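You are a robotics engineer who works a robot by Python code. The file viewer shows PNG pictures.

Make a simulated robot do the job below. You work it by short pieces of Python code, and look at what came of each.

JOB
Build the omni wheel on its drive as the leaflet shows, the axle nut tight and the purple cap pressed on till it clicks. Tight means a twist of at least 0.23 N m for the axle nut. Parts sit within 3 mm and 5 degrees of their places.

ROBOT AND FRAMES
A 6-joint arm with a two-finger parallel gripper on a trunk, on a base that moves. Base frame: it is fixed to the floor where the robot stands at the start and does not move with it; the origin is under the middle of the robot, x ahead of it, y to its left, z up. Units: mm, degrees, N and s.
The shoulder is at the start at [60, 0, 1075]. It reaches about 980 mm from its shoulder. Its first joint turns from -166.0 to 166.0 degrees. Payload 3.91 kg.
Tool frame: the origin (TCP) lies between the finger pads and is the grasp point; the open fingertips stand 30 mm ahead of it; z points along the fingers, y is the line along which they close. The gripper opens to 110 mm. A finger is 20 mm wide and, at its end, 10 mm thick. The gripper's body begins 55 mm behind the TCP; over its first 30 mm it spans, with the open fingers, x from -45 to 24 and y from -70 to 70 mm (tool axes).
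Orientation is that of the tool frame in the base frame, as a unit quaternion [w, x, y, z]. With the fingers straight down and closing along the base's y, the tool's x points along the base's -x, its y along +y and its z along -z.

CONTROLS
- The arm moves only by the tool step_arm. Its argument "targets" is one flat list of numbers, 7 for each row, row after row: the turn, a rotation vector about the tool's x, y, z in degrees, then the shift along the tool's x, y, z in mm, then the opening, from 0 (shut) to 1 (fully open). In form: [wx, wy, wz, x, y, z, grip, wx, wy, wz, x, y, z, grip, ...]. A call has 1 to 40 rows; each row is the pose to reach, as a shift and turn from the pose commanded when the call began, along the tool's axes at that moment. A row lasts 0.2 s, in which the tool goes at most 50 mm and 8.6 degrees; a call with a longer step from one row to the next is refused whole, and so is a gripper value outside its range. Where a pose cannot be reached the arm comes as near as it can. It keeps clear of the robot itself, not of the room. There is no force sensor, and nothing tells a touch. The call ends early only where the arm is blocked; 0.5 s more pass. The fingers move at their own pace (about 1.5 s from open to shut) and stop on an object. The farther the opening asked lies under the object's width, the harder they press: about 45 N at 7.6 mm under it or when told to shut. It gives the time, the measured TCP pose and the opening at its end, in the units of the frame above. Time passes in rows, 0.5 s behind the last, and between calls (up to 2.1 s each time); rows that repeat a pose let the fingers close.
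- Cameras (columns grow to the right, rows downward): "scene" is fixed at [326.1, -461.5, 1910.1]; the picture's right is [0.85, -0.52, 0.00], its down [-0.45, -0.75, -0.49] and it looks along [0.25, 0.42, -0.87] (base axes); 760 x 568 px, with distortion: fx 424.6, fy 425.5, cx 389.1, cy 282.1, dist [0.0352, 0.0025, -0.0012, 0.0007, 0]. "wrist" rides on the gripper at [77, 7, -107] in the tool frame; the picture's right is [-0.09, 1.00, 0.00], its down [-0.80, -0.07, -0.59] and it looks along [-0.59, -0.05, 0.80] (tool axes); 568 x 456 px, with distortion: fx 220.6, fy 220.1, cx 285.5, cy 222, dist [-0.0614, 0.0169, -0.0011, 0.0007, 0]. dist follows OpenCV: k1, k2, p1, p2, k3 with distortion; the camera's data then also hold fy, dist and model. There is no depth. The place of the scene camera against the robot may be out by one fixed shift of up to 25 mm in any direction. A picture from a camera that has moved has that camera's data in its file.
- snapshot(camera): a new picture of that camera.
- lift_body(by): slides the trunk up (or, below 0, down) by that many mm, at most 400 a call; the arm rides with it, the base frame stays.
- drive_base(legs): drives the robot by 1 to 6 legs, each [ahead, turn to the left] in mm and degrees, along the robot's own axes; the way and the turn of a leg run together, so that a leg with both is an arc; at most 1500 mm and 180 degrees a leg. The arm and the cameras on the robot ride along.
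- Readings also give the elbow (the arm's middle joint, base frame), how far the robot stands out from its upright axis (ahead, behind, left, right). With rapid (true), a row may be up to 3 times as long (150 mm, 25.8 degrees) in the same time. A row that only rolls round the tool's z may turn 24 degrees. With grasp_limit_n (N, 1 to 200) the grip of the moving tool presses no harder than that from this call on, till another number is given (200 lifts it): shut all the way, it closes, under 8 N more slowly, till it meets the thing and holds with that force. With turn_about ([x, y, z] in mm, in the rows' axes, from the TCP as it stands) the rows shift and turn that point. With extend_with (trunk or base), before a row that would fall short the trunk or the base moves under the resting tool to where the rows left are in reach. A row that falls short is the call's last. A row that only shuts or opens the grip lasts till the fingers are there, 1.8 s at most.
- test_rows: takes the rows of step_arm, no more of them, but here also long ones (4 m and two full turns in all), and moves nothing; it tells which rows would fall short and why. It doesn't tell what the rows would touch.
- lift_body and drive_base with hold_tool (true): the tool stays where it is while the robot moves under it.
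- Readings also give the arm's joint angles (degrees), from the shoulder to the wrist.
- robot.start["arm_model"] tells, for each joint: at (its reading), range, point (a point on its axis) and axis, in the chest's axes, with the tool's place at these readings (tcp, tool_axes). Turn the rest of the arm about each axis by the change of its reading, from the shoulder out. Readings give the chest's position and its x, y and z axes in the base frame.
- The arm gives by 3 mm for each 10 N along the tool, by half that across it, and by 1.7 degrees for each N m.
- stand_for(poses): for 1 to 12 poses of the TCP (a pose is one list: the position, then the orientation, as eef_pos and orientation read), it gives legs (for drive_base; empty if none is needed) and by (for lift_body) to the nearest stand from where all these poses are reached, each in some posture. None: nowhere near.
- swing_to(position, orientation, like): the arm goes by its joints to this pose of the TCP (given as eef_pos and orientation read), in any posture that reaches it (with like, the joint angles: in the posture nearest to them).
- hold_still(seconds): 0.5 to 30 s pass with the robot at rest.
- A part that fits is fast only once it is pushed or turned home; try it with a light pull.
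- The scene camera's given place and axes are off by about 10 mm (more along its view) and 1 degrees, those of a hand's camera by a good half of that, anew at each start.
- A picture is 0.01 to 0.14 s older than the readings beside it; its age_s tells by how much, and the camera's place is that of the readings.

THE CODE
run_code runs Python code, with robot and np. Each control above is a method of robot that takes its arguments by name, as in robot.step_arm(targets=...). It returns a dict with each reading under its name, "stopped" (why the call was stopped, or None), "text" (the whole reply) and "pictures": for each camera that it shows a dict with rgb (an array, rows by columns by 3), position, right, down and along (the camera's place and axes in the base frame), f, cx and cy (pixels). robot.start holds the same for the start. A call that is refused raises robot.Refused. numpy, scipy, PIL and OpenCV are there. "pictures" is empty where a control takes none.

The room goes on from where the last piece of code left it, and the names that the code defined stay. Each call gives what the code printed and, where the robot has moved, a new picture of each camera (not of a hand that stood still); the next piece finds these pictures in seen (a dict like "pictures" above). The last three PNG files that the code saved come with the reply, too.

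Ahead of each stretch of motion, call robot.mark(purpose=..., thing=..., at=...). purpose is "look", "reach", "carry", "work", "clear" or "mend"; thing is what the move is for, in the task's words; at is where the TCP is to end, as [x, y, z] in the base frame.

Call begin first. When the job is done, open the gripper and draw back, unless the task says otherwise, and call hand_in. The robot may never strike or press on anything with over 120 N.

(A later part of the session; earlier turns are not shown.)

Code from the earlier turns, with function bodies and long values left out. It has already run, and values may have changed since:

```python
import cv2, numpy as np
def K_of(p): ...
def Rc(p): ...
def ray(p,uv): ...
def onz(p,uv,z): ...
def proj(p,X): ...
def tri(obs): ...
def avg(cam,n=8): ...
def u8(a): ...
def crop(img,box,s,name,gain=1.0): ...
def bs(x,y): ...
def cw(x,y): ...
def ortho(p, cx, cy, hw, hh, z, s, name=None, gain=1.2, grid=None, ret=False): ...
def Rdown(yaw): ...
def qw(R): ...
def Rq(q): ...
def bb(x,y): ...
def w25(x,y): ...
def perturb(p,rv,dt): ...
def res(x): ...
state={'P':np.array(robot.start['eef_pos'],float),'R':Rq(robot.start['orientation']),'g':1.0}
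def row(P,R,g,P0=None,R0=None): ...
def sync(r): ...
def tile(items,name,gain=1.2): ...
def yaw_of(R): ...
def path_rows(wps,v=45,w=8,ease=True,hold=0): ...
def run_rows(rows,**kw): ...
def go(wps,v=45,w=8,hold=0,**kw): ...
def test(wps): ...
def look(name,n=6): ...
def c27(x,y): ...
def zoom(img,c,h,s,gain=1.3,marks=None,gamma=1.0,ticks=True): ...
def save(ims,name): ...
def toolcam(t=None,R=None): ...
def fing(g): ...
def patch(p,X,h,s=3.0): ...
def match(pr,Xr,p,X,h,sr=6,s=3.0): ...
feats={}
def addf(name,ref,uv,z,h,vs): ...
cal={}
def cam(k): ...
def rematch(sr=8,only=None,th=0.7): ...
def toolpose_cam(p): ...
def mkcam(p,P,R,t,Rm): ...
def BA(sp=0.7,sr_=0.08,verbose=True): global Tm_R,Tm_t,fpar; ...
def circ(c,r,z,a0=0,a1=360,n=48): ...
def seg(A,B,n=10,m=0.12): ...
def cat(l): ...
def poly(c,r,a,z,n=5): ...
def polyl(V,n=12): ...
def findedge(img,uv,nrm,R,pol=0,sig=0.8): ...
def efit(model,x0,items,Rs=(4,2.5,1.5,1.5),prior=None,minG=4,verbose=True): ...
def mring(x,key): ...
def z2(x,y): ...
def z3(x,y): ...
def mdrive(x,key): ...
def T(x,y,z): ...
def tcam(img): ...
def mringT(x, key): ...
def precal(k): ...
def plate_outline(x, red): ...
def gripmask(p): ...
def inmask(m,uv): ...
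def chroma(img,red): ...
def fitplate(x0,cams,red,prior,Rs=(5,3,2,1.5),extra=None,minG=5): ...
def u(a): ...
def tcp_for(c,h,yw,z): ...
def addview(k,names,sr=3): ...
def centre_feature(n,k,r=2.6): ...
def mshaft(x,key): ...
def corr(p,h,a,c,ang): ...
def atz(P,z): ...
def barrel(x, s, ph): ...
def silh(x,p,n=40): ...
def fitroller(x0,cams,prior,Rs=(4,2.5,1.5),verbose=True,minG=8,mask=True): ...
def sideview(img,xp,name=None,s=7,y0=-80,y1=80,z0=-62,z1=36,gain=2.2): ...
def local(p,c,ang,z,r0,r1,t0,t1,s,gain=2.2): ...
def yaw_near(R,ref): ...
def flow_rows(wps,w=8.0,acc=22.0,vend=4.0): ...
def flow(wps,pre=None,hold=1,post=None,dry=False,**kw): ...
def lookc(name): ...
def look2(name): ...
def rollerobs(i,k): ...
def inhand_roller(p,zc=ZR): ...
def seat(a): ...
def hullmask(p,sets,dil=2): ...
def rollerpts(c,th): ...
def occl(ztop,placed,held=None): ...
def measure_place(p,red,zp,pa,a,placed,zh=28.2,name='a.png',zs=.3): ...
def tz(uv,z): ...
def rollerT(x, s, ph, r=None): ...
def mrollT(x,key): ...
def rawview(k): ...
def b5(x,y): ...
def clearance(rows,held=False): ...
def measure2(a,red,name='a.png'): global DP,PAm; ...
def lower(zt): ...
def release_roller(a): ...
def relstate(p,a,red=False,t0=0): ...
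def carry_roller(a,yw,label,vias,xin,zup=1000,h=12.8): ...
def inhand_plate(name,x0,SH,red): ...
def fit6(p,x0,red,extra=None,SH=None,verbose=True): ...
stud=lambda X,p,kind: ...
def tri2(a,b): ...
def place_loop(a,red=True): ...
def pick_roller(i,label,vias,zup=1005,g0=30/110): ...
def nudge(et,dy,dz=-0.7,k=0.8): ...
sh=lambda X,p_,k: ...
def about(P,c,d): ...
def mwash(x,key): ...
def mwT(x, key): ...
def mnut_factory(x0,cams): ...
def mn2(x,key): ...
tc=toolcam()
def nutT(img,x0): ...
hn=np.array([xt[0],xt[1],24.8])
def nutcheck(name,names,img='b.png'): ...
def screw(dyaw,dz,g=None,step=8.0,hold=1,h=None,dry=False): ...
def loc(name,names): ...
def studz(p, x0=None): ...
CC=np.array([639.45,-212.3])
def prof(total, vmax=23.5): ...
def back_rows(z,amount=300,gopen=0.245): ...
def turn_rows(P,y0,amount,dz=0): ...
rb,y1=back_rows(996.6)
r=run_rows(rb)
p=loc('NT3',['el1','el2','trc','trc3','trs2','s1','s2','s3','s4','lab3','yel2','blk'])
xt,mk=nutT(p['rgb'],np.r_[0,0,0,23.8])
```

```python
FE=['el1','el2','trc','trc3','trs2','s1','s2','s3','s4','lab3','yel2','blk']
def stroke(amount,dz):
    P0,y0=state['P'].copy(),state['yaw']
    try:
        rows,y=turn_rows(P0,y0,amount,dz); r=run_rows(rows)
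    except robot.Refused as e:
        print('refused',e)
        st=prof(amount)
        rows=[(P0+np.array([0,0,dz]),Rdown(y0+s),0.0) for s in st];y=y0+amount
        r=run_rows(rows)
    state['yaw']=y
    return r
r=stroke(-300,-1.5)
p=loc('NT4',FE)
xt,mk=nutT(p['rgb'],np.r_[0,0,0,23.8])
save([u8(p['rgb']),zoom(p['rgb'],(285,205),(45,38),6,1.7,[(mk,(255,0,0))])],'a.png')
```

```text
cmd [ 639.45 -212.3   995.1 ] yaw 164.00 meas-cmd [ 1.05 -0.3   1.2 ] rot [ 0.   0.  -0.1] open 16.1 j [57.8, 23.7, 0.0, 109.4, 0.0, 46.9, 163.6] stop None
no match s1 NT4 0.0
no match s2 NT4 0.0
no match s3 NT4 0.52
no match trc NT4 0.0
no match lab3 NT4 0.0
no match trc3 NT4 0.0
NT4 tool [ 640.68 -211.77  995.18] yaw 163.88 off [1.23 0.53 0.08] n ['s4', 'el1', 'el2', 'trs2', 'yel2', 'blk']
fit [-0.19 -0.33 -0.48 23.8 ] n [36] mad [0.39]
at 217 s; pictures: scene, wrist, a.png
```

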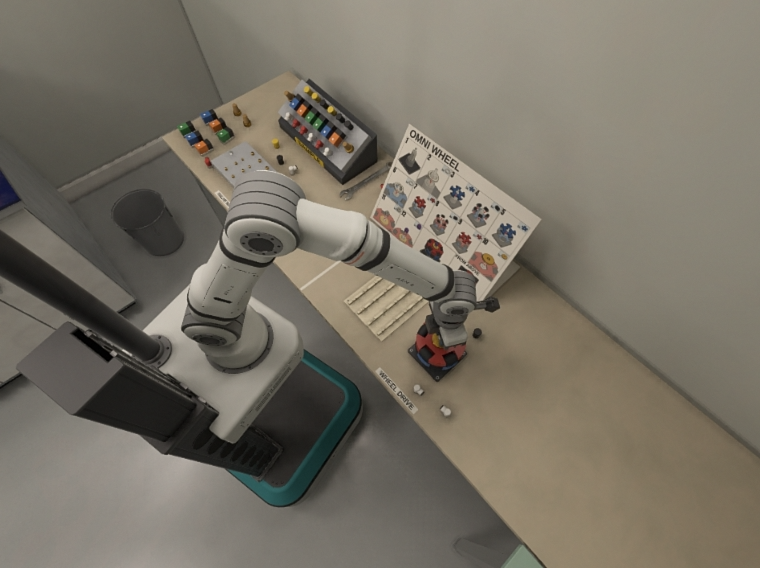

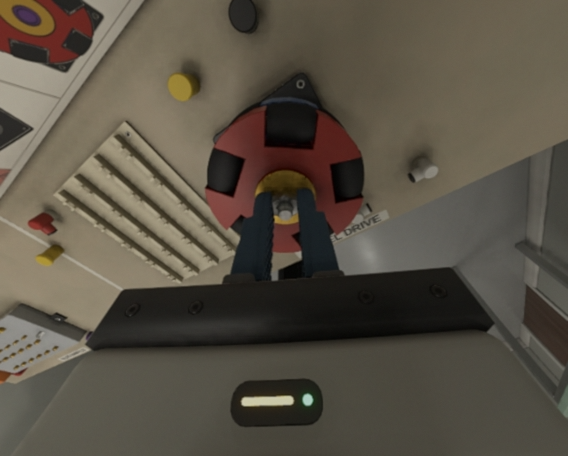

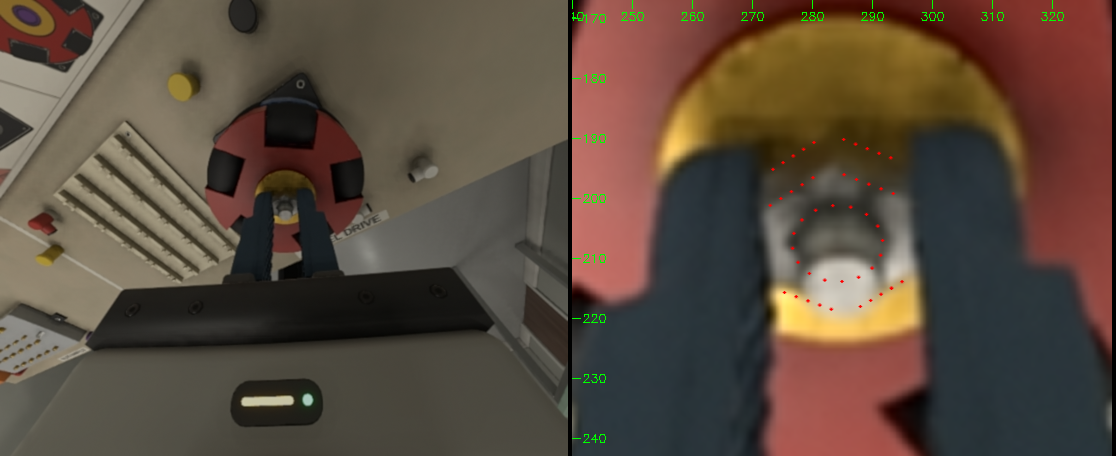

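```python
def cycle(z,amount,dz):
    rb,y1=back_rows(z)
    rt,y2=turn_rows(rb[-1][0],y1,amount,dz)
    r=run_rows(rb+rt);state['yaw']=y2
    return r
r=cycle(995.3,-300,-1.65)
p=loc('NT5',FE)
xt,mk=nutT(p['rgb'],np.r_[0,0,0,23.8])
save([u8(p['rgb']),zoom(p['rgb'],(285,205),(45,38),6,1.7,[(mk,(255,0,0))])],'a.png')
```

```text
cmd [ 639.45 -212.3   993.65] yaw 164.00 meas-cmd [1.75 0.3  0.75] rot [-0.1   0.13 -0.55] open 16.1 j [57.7, 23.8, 0.0, 109.6, -0.2, 46.6, 164.3] stop None
no match s1 NT5 0.0
no match s2 NT5 0.0
no match s3 NT5 0.49
no match trc NT5 0.0
no match lab3 NT5 0.0
no match trc3 NT5 0.0
NT5 tool [ 640.18 -211.58  993.55] yaw 163.47 off [ 0.73  0.72 -0.1 ] n ['s4', 'el1', 'el2', 'trs2', 'yel2', 'blk']
fit [ 0.49  0.15 -2.93 23.8 ] n [39] mad [0.38]
at 226 s; pictures: scene, wrist, a.png
```

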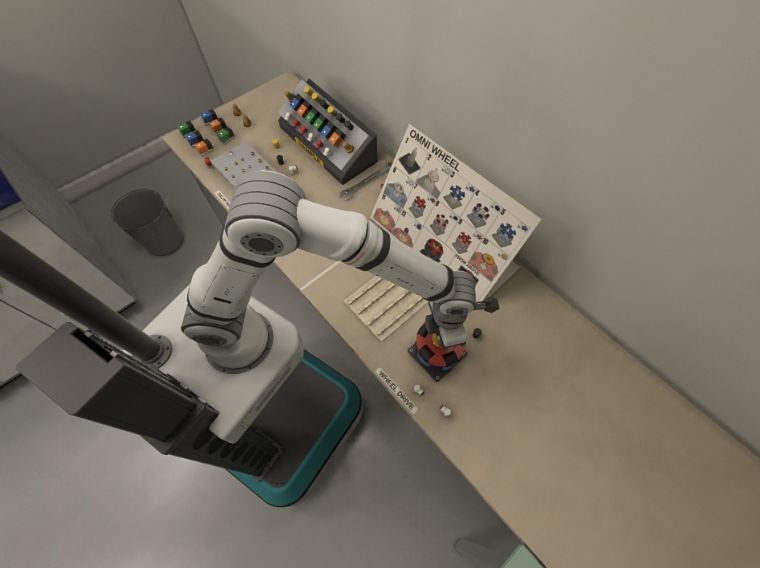

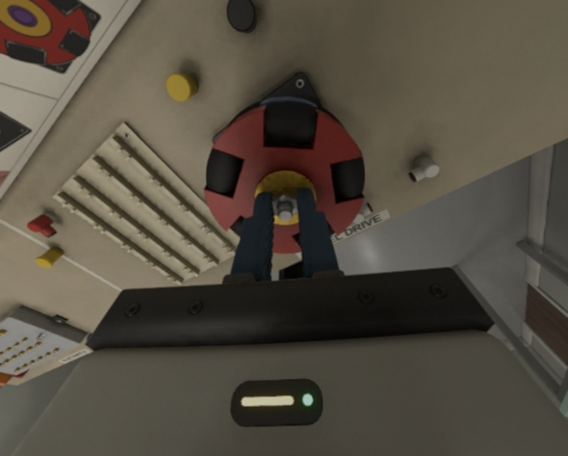

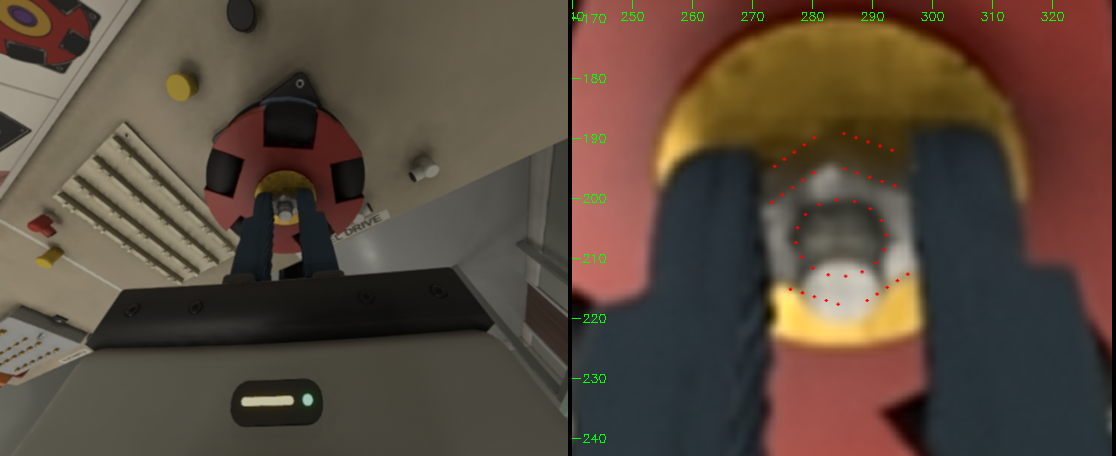

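```python
r=cycle(994.9,-170,-0.95)
def chk(name):
    p=loc(name,FE)
    xt,mk=nutT(p['rgb'],np.r_[0,0,0,p['tool'][0][2]-nuttop])
    print('lag',(yaw_of(p['tool'][1])-state['yaw']+180)%360-180)
    save([zoom(p['rgb'],(285,200),(45,38),6,1.7),zoom(p['rgb'],(285,200),(45,38),6,1.7,[(mk,(255,0,0))])],'a.png')
    return p
nuttop=968.8
p=chk('NT6')
```

```text
cmd [ 639.45 -212.3   993.95] yaw -66.00 meas-cmd [ 0.85 -0.2  -0.05] rot [-0.1   0.06 -0.08] open 16.1 j [57.8, 23.8, 0.0, 109.4, -0.2, 46.8, 33.9] stop None
no match s1 NT6 0.35
no match s4 NT6 0.0
no match trc NT6 0.0
no match trc3 NT6 0.0
NT6 tool [ 640.26 -211.99  994.73] yaw -66.05 off [0.81 0.31 0.78] n ['s2', 's3', 'el1', 'el2', 'trs2', 'yel2', 'blk', 'lab3']
fit [-0.03  0.47 -2.39 25.93] n [35] mad [0.24]
lag -0.0522331852013167
at 232 s; pictures: scene, wrist, a.png
```

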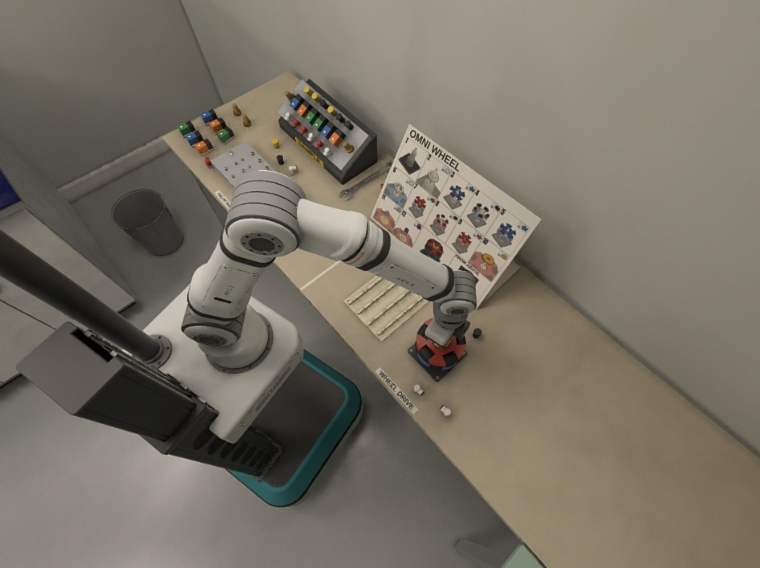

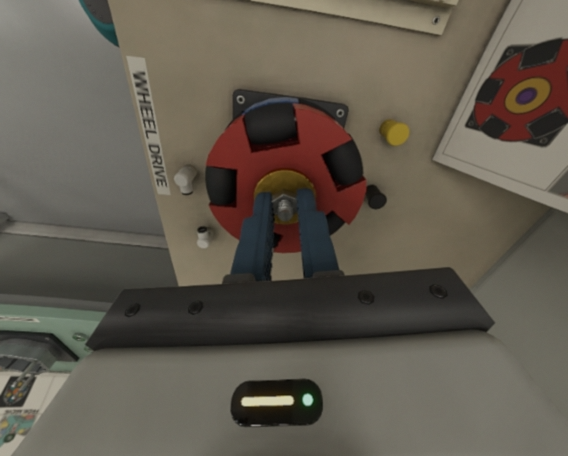

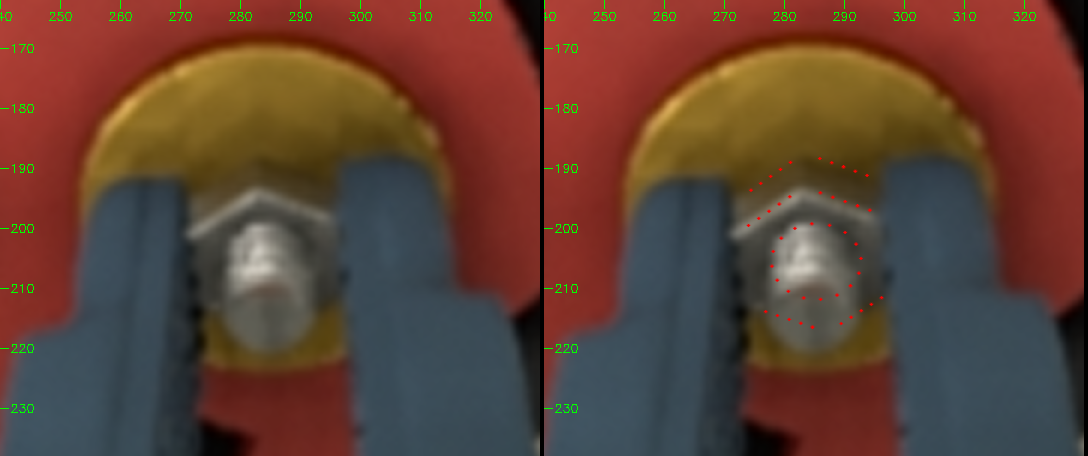

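```python
def slow(amount,step=12):
    n=int(np.ceil(abs(amount)/step));P0,y0=state['P'].copy(),state['yaw']
    rows=[(P0+np.array([0,0,2/360*amount*k/n]),Rdown(y0+amount*k/n),0.0) for k in range(1,n+1)]
    r=run_rows(rows);state['yaw']=y0+amount;return r
r=slow(-65,13)
nuttop=968.4
p=chk('NT7')
```

```text
cmd [ 639.45 -212.3   993.59] yaw -131.00 meas-cmd [ 0.65 -0.2   0.11] rot [0.06 0.15 0.03] open 16.1 j [57.8, 23.8, 0.0, 109.4, 0.0, 46.9, 98.6] stop None
no match s1 NT7 0.0
no match s2 NT7 0.0
no match s4 NT7 0.0
no match el1 NT7 0.0
no match el2 NT7 0.0
no match trs2 NT7 0.0
NT7 tool [ 640.81 -212.07  994.73] yaw -130.93 off [1.36 0.23 1.14] n ['s3', 'trc', 'yel2', 'blk', 'lab3', 'trc3']
fit [-0.2   0.24 -3.34 26.33] n [38] mad [0.32]
lag 0.07309834102878199
at 234 s; pictures: scene, wrist, a.png
```

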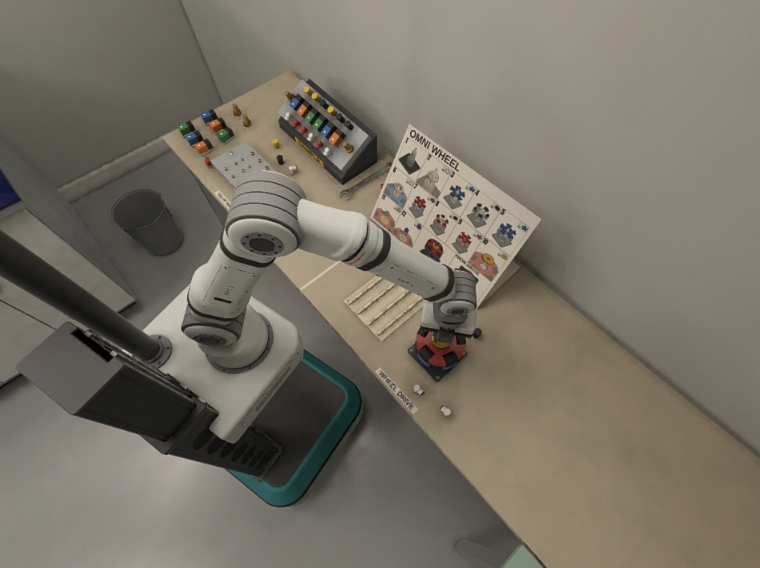

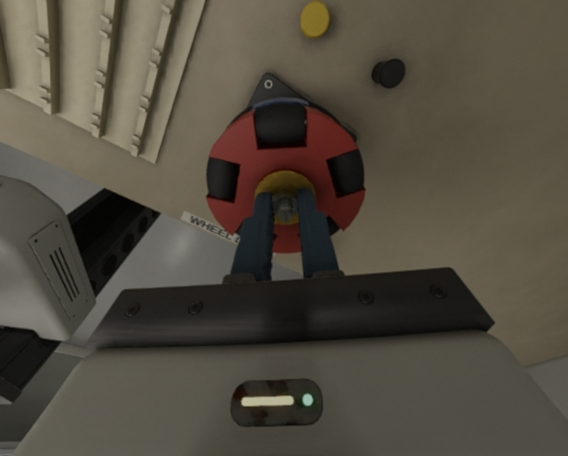

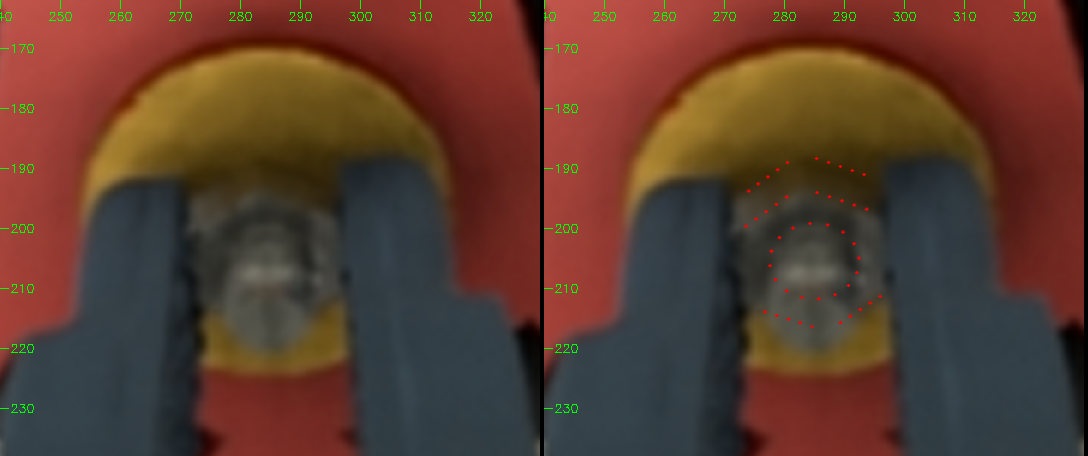

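```python
r=slow(-65,13)
nuttop=968.0
p=chk('NT8')
```

```text
cmd [ 639.45 -212.3   993.23] yaw 164.00 meas-cmd [ 0.55 -0.1   0.17] rot [ 0.1  -0.13 -0.21] open 16.1 j [57.9, 23.8, 0.0, 109.4, 0.1, 46.8, 163.7] stop None
no match s1 NT8 0.0
no match s2 NT8 0.0
no match s3 NT8 0.0
no match trc NT8 0.0
no match lab3 NT8 0.0
no match trc3 NT8 0.0
NT8 tool [ 640.41 -211.71  993.59] yaw 163.68 off [0.96 0.59 0.37] n ['s4', 'el1', 'el2', 'trs2', 'yel2', 'blk']
fit [-0.1   0.14 -3.59 25.59] n [38] mad [0.25]
lag -0.3230769838237393
at 235 s; pictures: scene, wrist, a.png
```

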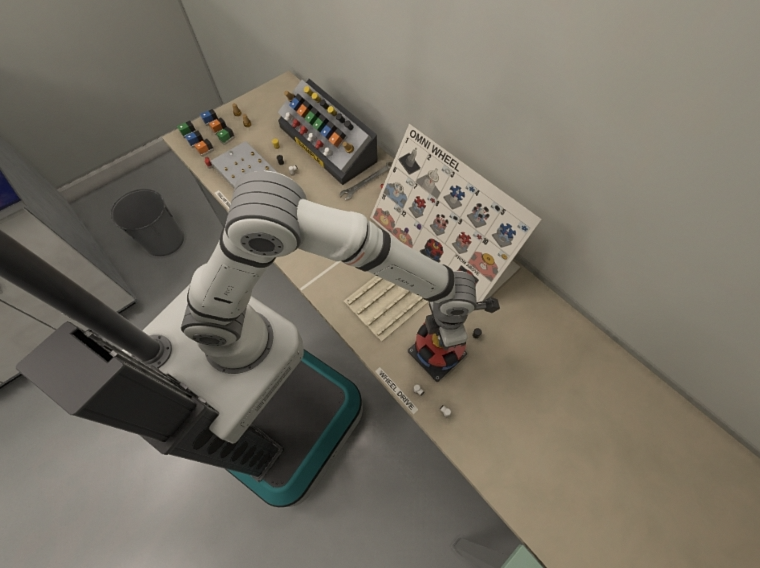

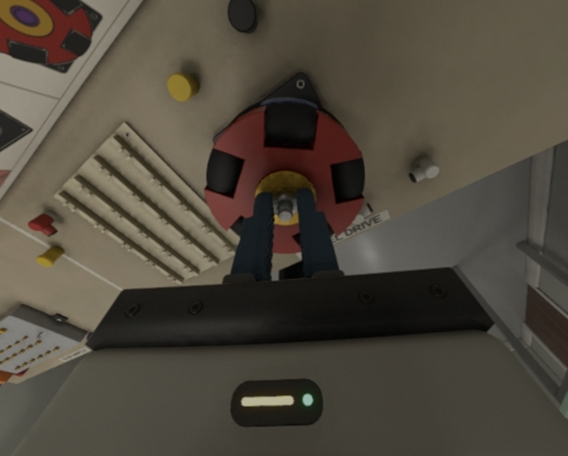

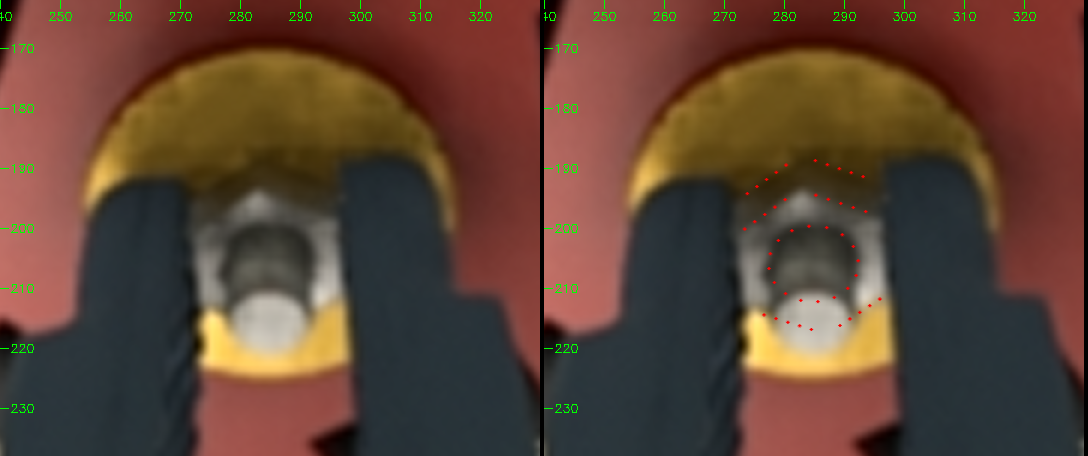

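```python
rb,y1=back_rows(993.5,240,0.245) if abs(prof(240)[0])<=8.5 else None
P1=rb[-1][0];n=5;amt=-50
rt=[(P1+np.array([0,0,2/360*amt*k/n]),Rdown(y1+amt*k/n),0.0) for k in range(1,n+1)]
r=run_rows(rb+rt);state['yaw']=y1+amt
nuttop=967.8
p=chk('NT9')
```

```text
cmd [ 639.45 -212.3   993.22] yaw -6.00 meas-cmd [ 0.55  0.4  -0.52] rot [-0.12 -0.11 -0.42] open 16.1 j [57.8, 23.8, 0.0, 109.6, -0.1, 46.4, -26.0] stop None
no match s3 NT9 0.0
no match s4 NT9 0.0
no match trc NT9 0.45
no match yel2 NT9 0.0
no match blk NT9 0.0
no match lab3 NT9 0.0
NT9 tool [ 640.56 -212.19  993.04] yaw -6.19 off [ 1.11  0.11 -0.18] n ['s1', 's2', 'el1', 'el2', 'trs2', 'trc3']
fit [ 0.23  0.56  2.39 25.24] n [29] mad [0.24]
lag -0.1870602909512229
at 241 s; pictures: scene, wrist, a.png
```

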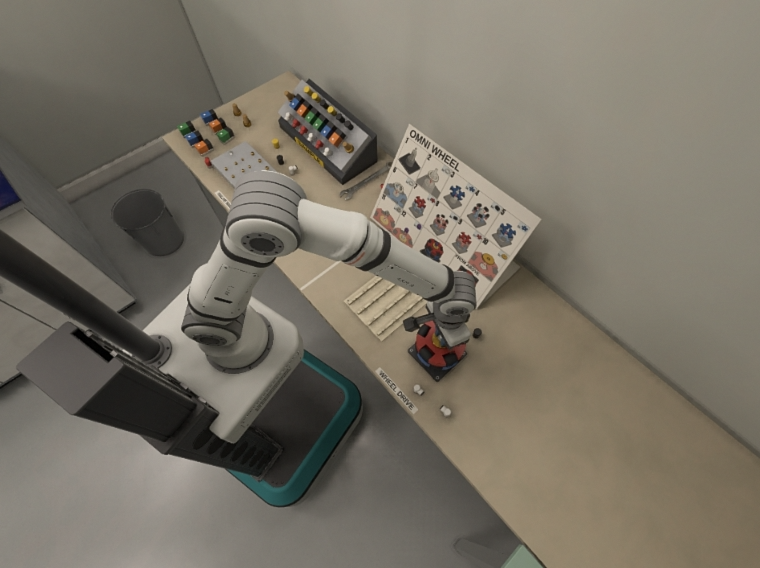

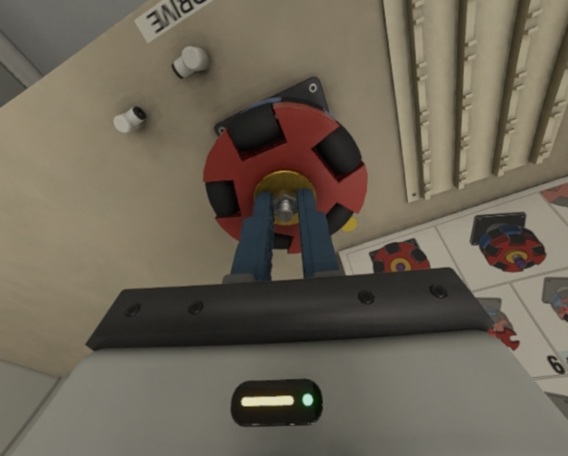

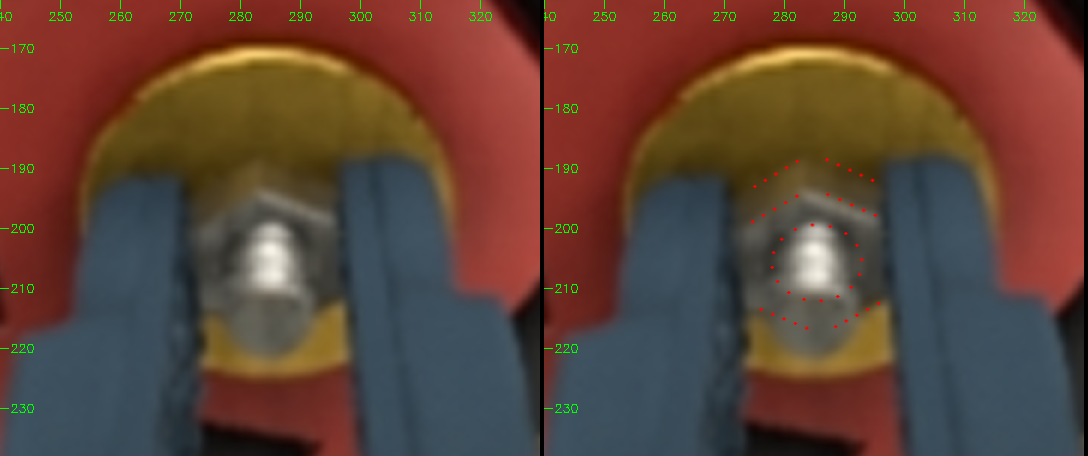

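```python
r=slow(-50,10)
nuttop=967.6
p=chk('NTa')
save([ortho(cal[k],640.3,-212.1,75,75,953.7,3.5,gain=1.5) for k in ['NT1','NT6','NTa']],'b.png')
```

```text
cmd [ 639.45 -212.3   992.94] yaw -56.00 meas-cmd [ 0.45  0.1  -0.44] rot [-0.2   0.11 -0.05] open 16.1 j [57.8, 23.8, 0.0, 109.7, -0.2, 46.4, 23.9] stop None
no match s1 NTa 0.0
no match s4 NTa 0.38
no match trc NTa 0.0
no match trc3 NTa 0.0
NTa tool [ 640.22 -212.32  992.76] yaw -56.0 off [ 0.77 -0.02 -0.19] n ['s2', 's3', 'el1', 'el2', 'trs2', 'yel2', 'blk', 'lab3']
fit [ 0.08  0.58  1.7  25.16] n [39] mad [0.34]
lag 0.0015664792944676265
at 242 s; pictures: scene, wrist, a.png, b.png
```

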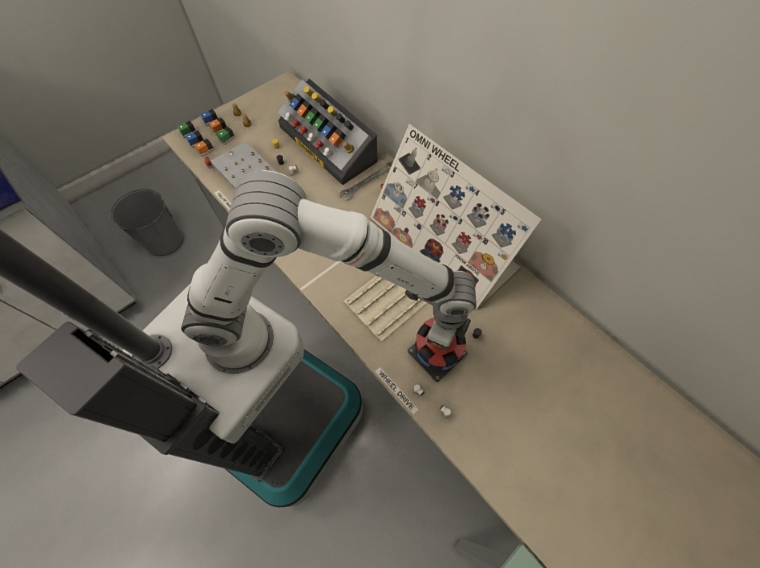

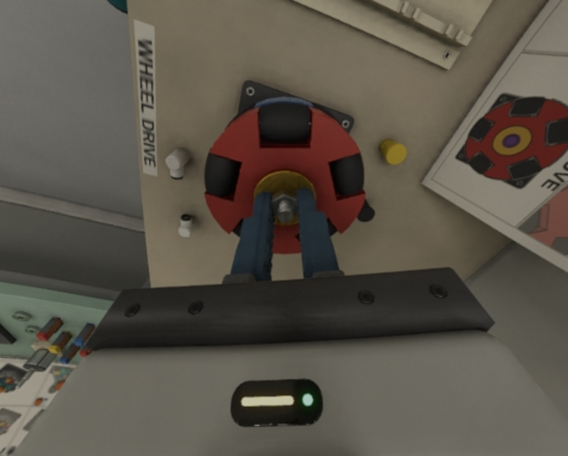

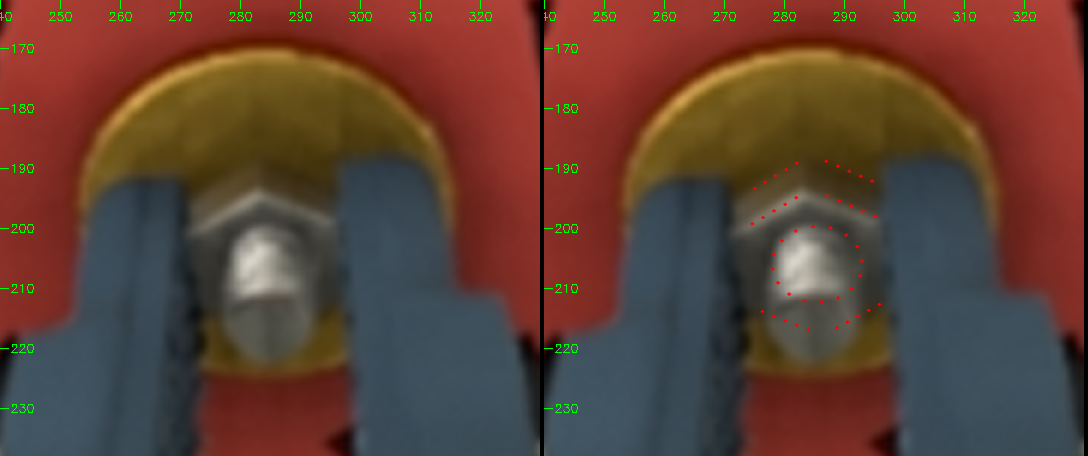

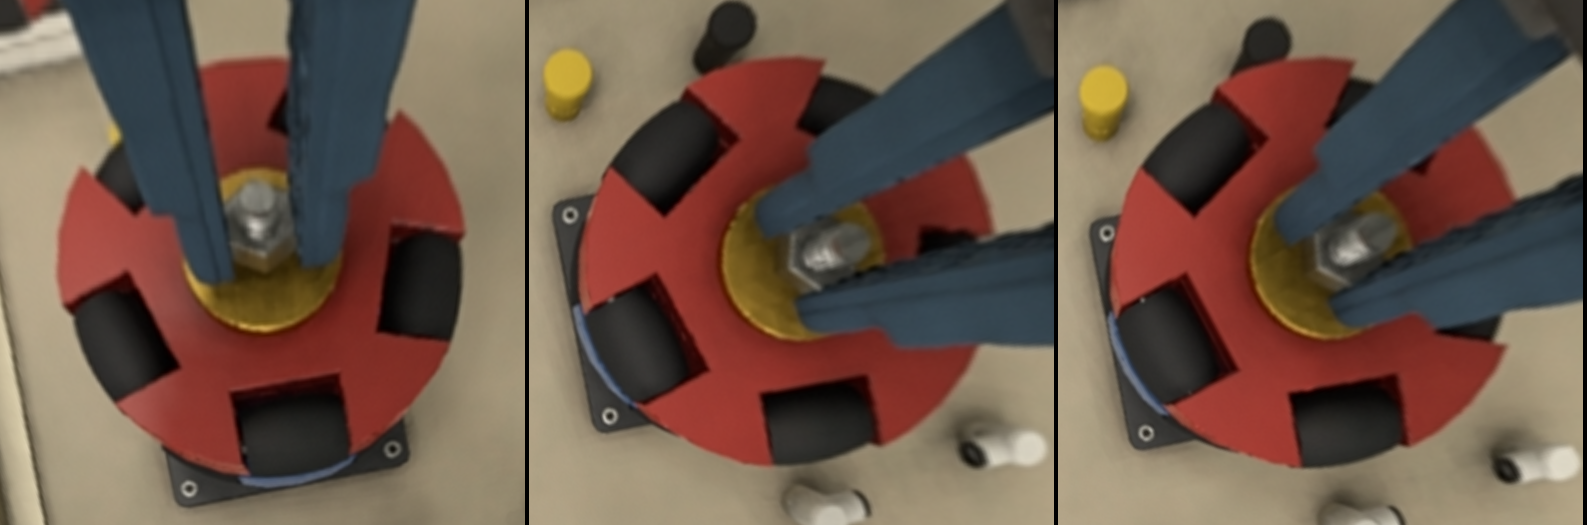

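```python
r=slow(-60,10)
nuttop=967.3
p=chk('NTb')
```

```text
cmd [ 639.45 -212.3   992.61] yaw -116.00 meas-cmd [ 0.05  0.   -0.41] rot [-0.1  -0.06  0.01] open 16.1 j [57.9, 23.9, 0.0, 109.6, 0.0, 46.4, 83.4] stop None
no match s1 NTb 0.0
no match s2 NTb 0.0
no match s4 NTb 0.28
no match el2 NTb 0.0
no match trs2 NTb 0.0
NTb tool [ 640.4  -211.85  992.8 ] yaw -115.83 off [0.95 0.45 0.19] n ['s3', 'el1', 'trc', 'yel2', 'blk', 'lab3', 'trc3']
fit [-0.07  0.19  0.86 25.5 ] n [38] mad [0.35]
lag 0.17236691567717344
at 244 s; pictures: scene, wrist, a.png
```

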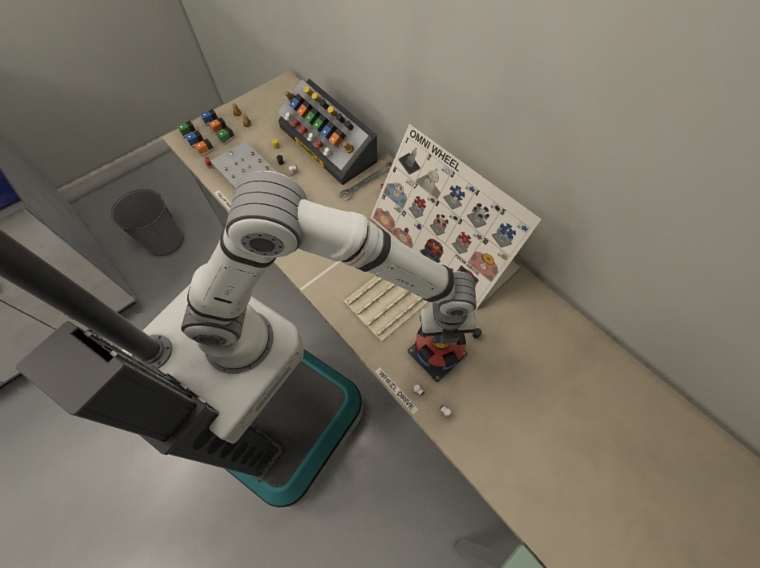

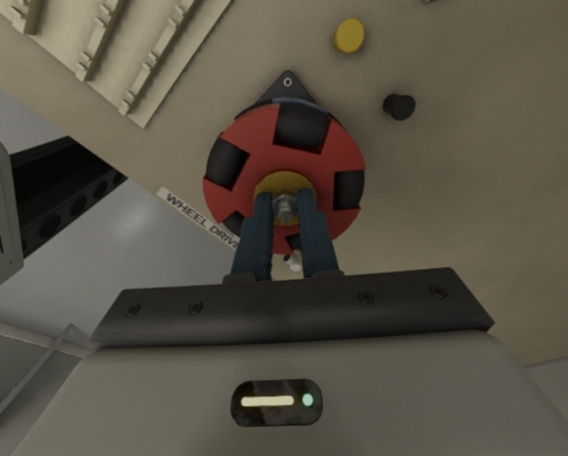

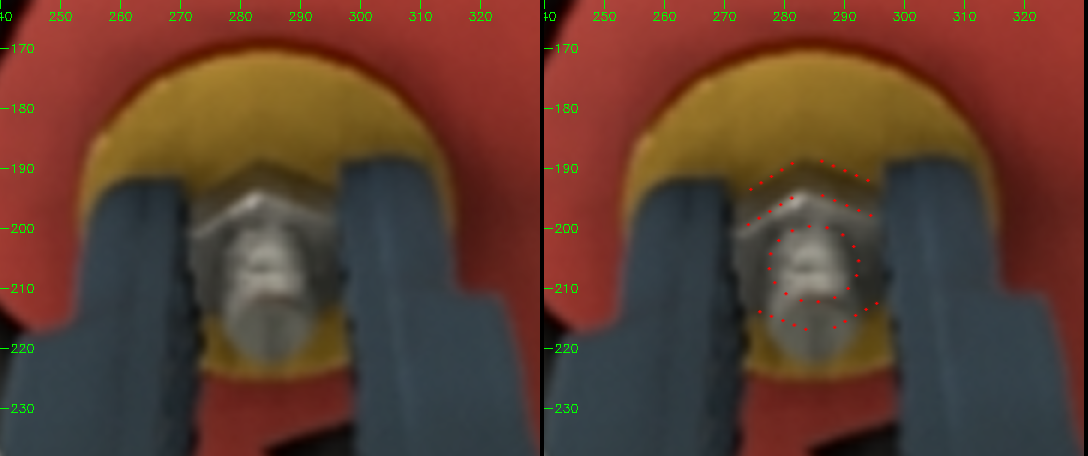

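```python
r=slow(-80,10)
nuttop=966.9
p=chk('NTc')
save([zoom(cal[k]['rgb'],(285,205),(22,24),8,1.7) for k in ['NT4','NT5','NT8','NTc']],'b.png')
```

```text
cmd [ 639.45 -212.3   992.17] yaw 164.00 meas-cmd [1.25 0.3  0.03] rot [-0.1   0.13  0.6 ] open 16.1 j [57.8, 23.9, 0.0, 109.6, -0.2, 46.5, 163.3] stop None
no match s1 NTc 0.0
no match s2 NTc 0.0
no match s3 NTc 0.54
no match trc NTc 0.0
no match lab3 NTc 0.0
no match trc3 NTc 0.0
NTc tool [ 640.42 -211.43  991.66] yaw 164.48 off [ 0.97  0.87 -0.51] n ['s4', 'el1', 'el2', 'trs2', 'yel2', 'blk']
fit [-0.06 -0.1  -0.59 24.76] n [41] mad [0.39]
lag 0.48247187438778383
at 245 s; pictures: scene, wrist, a.png, b.png
```

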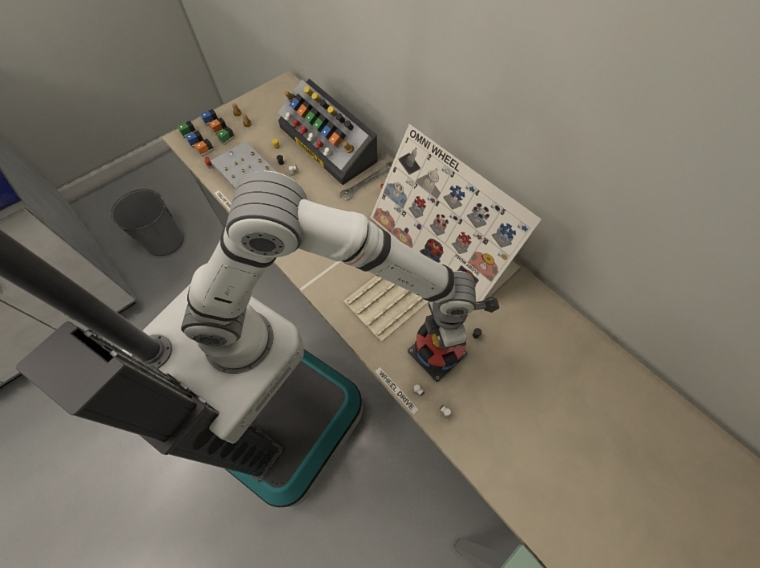

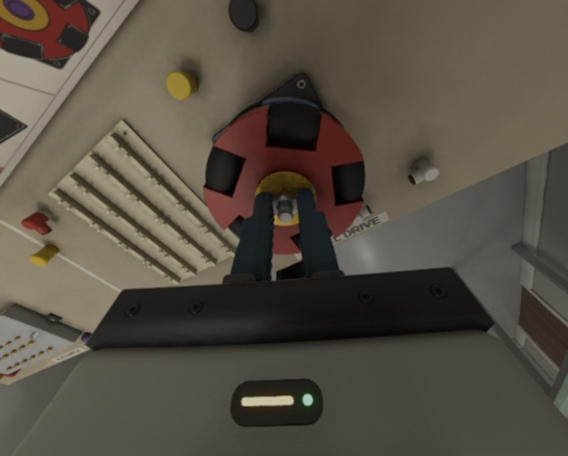

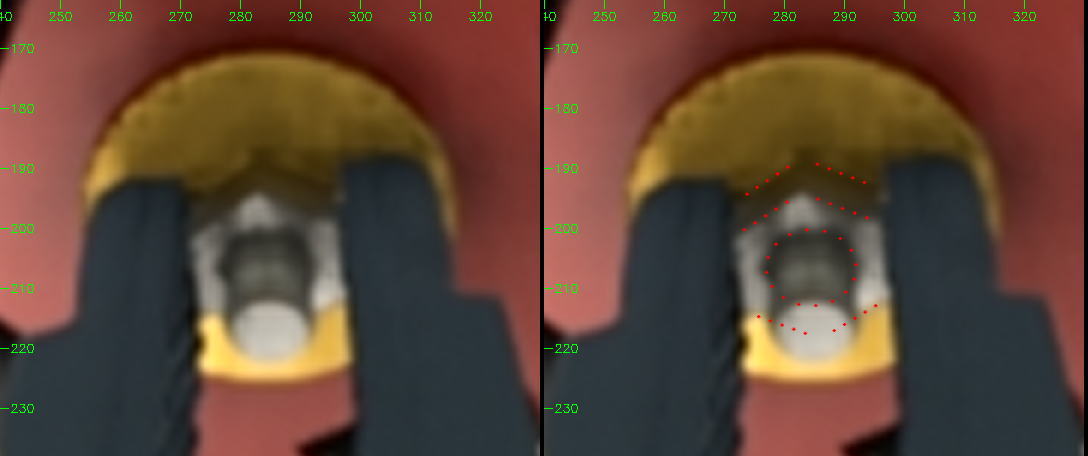

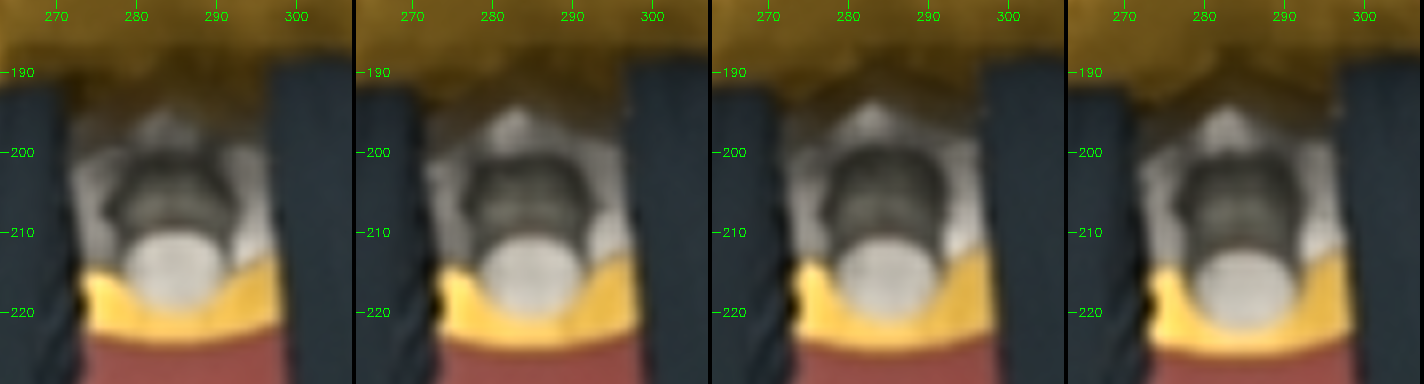

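```python
robot.mark(purpose='work',thing='tighten the axle nut',at=[640.3,-212.1,992.2])
r=slow(-6,3)
print(r['text'])
p=chk('NTd')
save([zoom(cal[k]['rgb'],(285,205),(22,24),10,1.7) for k in ['NT8','NTc','NTd']],'b.png')
```

```text
cmd [ 639.45 -212.3   992.13] yaw 158.00 meas-cmd [1.25 0.3  0.07] rot [0.04 0.22 0.68] open 16.1 j [57.7, 24.0, 0.0, 109.6, -0.2, 46.5, 169.1] stop None
clock: 246.2
eef_pos: [640.7, -212.0, 992.2]
orientation: [0.0, 0.983, -0.185, -0.002]
opening: 16.1
joint angles: [57.7, 24.0, 0.0, 109.6, -0.2, 46.5, 169.1]
elbow: [391.5, -54.1, 1427.1]
joints allow a turn about the tool's z of: [0.0, -340.0]
trunk travel left (down, up): [-500.0, 110.0]
robot x, y, heading: [175.9, 25.6, 25.2]
stands out: [394.0, 260.0, 263.0, 503.0]
chest position: [172.0, 25.3, 1075.6]
chest axes: [[0.9031, 0.4294, 0.0], [-0.4294, 0.9031, 0.0], [0.0, 0.0, 1.0]]
no match s1 NTd 0.0
no match s2 NTd 0.0
no match s3 NTd 0.0
no match trc NTd 0.66
no match blk NTd 0.66
no match lab3 NTd 0.15
no match trc3 NTd 0.6
NTd tool [ 640.73 -211.65  992.07] yaw 158.72 off [ 1.28  0.65 -0.07] n ['s4', 'el1', 'el2', 'trs2', 'yel2']
fit [-0.23  0.08 -3.49 25.17] n [39] mad [0.34]
lag 0.7216242957046006
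at 246 s; pictures: scene, wrist, a.png, b.png
```

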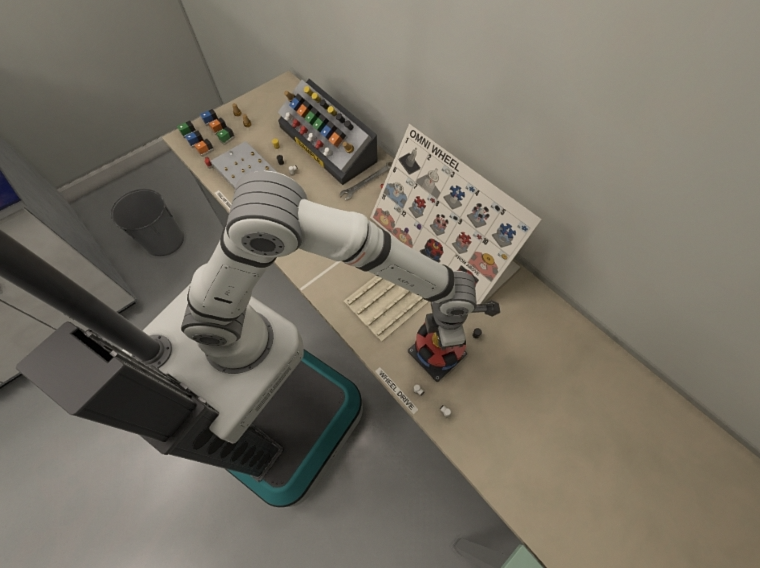

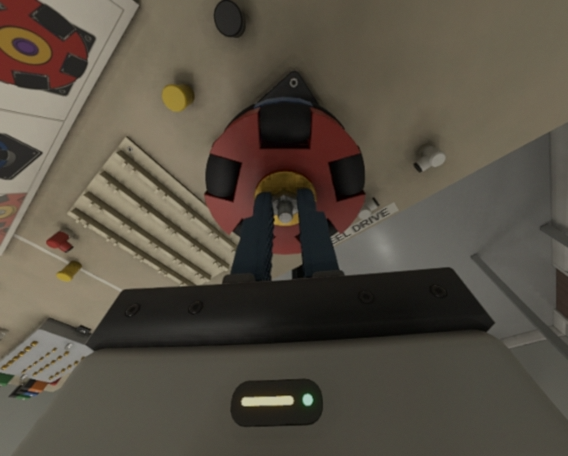

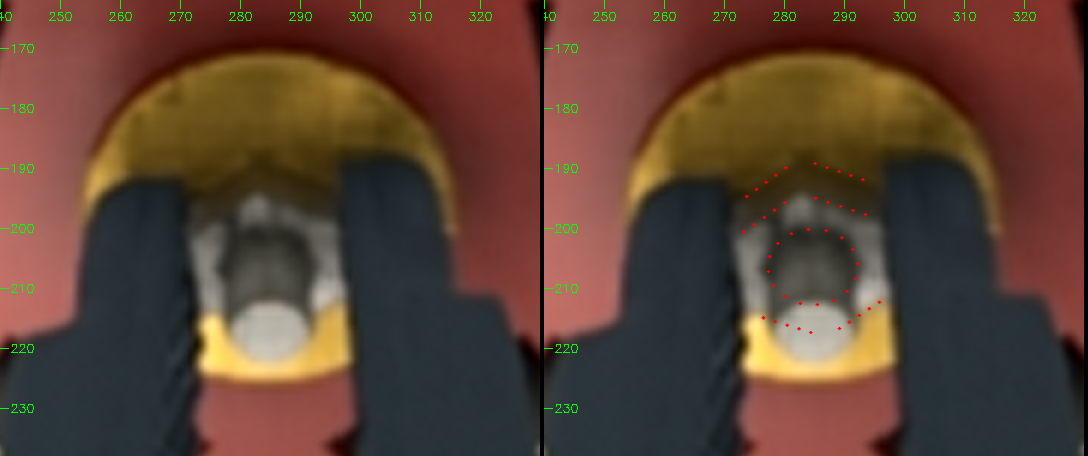

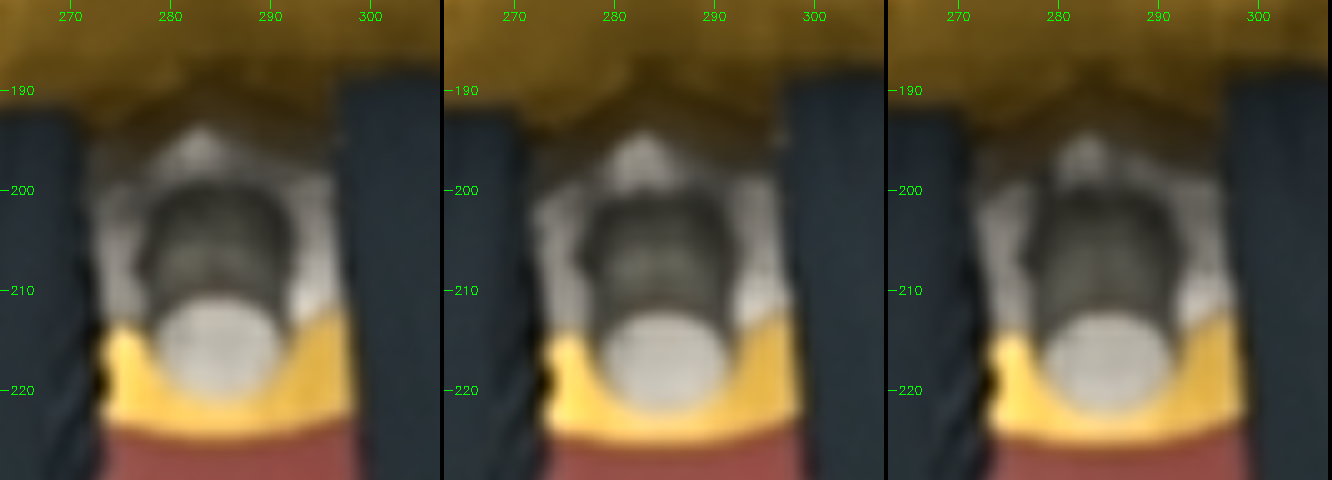

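```python
r=run_rows([(state['P'].copy(),state['R'],0.245)])
p=loc('NTe',FE)
print('lag',(yaw_of(p['tool'][1])-state['yaw']+180)%360-180)
print(r['orientation'])
save([zoom(cal[k]['rgb'],(285,205),(40,34),8,1.7) for k in ['NTd','NTe']],'b.png')
```

```text
cmd [ 639.45 -212.3   992.13] yaw 158.00 meas-cmd [ 1.25  0.3  -0.13] rot [-0.09  0.13 -0.01] open 26.9 j [57.8, 24.0, 0.0, 109.6, -0.2, 46.5, 169.7] stop None
no match s1 NTe 0.0
no match s2 NTe 0.0
no match s3 NTe 0.32
no match trc NTe 0.0
no match blk NTe 0.68
no match lab3 NTe 0.0
no match trc3 NTe 0.0
NTe tool [ 640.76 -211.35  991.91] yaw 158.11 off [ 1.31  0.95 -0.22] n ['s4', 'el1', 'el2', 'trs2', 'yel2']
lag 0.10952921795160364
[0.001, 0.982, -0.191, -0.001]
at 247 s; pictures: scene, wrist, b.png
```

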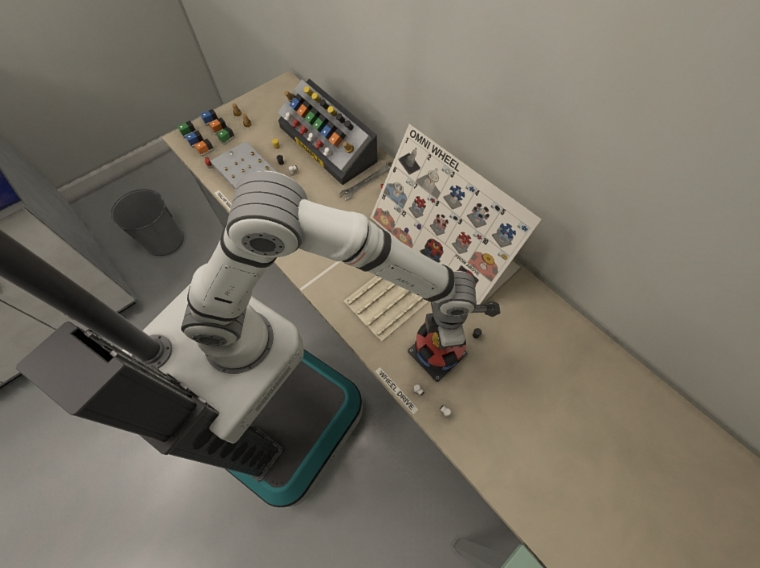

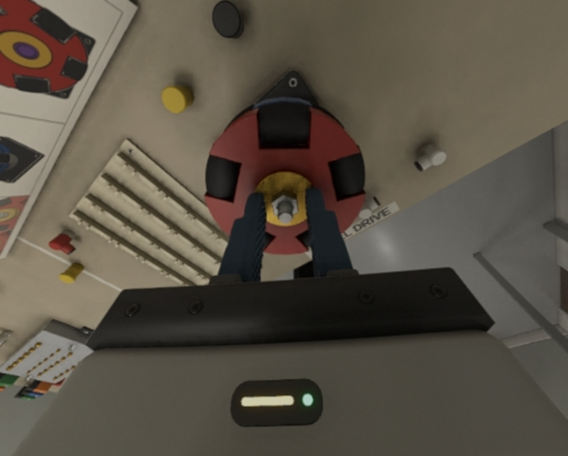

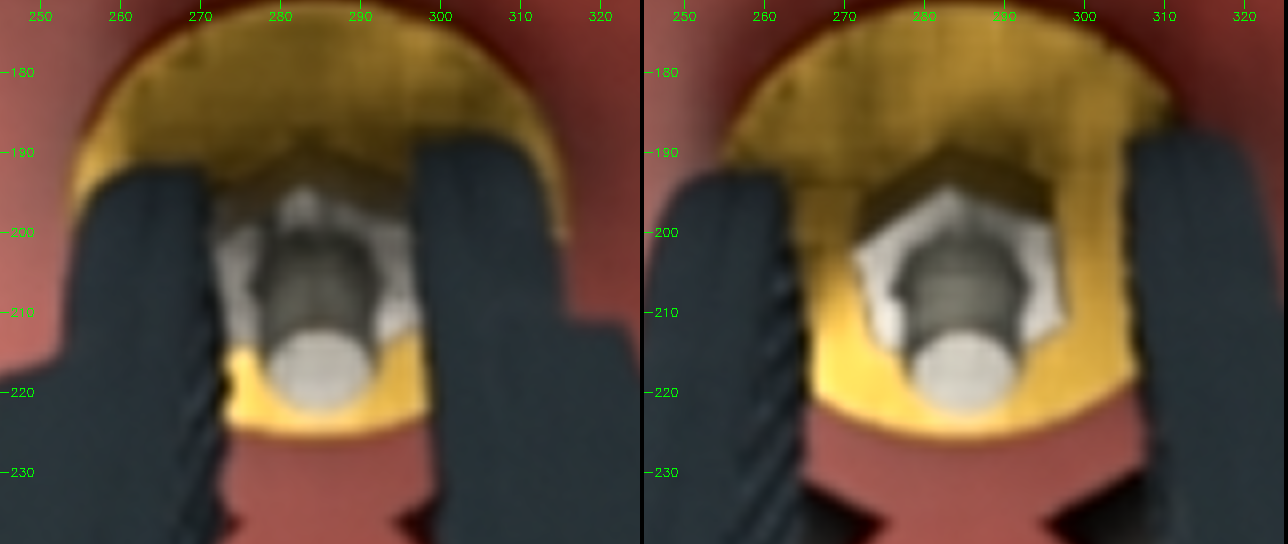

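```python
ims=[]
for k in ['N1','N2','K1','W0','W1']:
    p=cal[k];uv=proj(p,np.array([419,347,868.]))
    print(k,uv,p['position'])
    ims.append(zoom(p['rgb'],uv.round(),(26,26),7,1.9))
save(ims[:3],'a.png');save(ims[3:],'b.png')
save([u8(cal['N1']['rgb']*1.4),u8(cal['N2']['rgb']*1.4)],'c.png')
```

```text
N1 [383.56 245.35] [ 413.93  182.06 1018.5 ]
N2 [393.44 266.52] [412.29 179.26 992.73]
K1 [53.04 -0.41] [ 542.26  355.04 1025.67]
W0 [336.49 148.65] [ 272.46  258.35 1293.83]
W1 [248.4  126.92] [ 305.85  375.27 1294.85]
at 247 s; pictures: a.png, b.png, c.png
```

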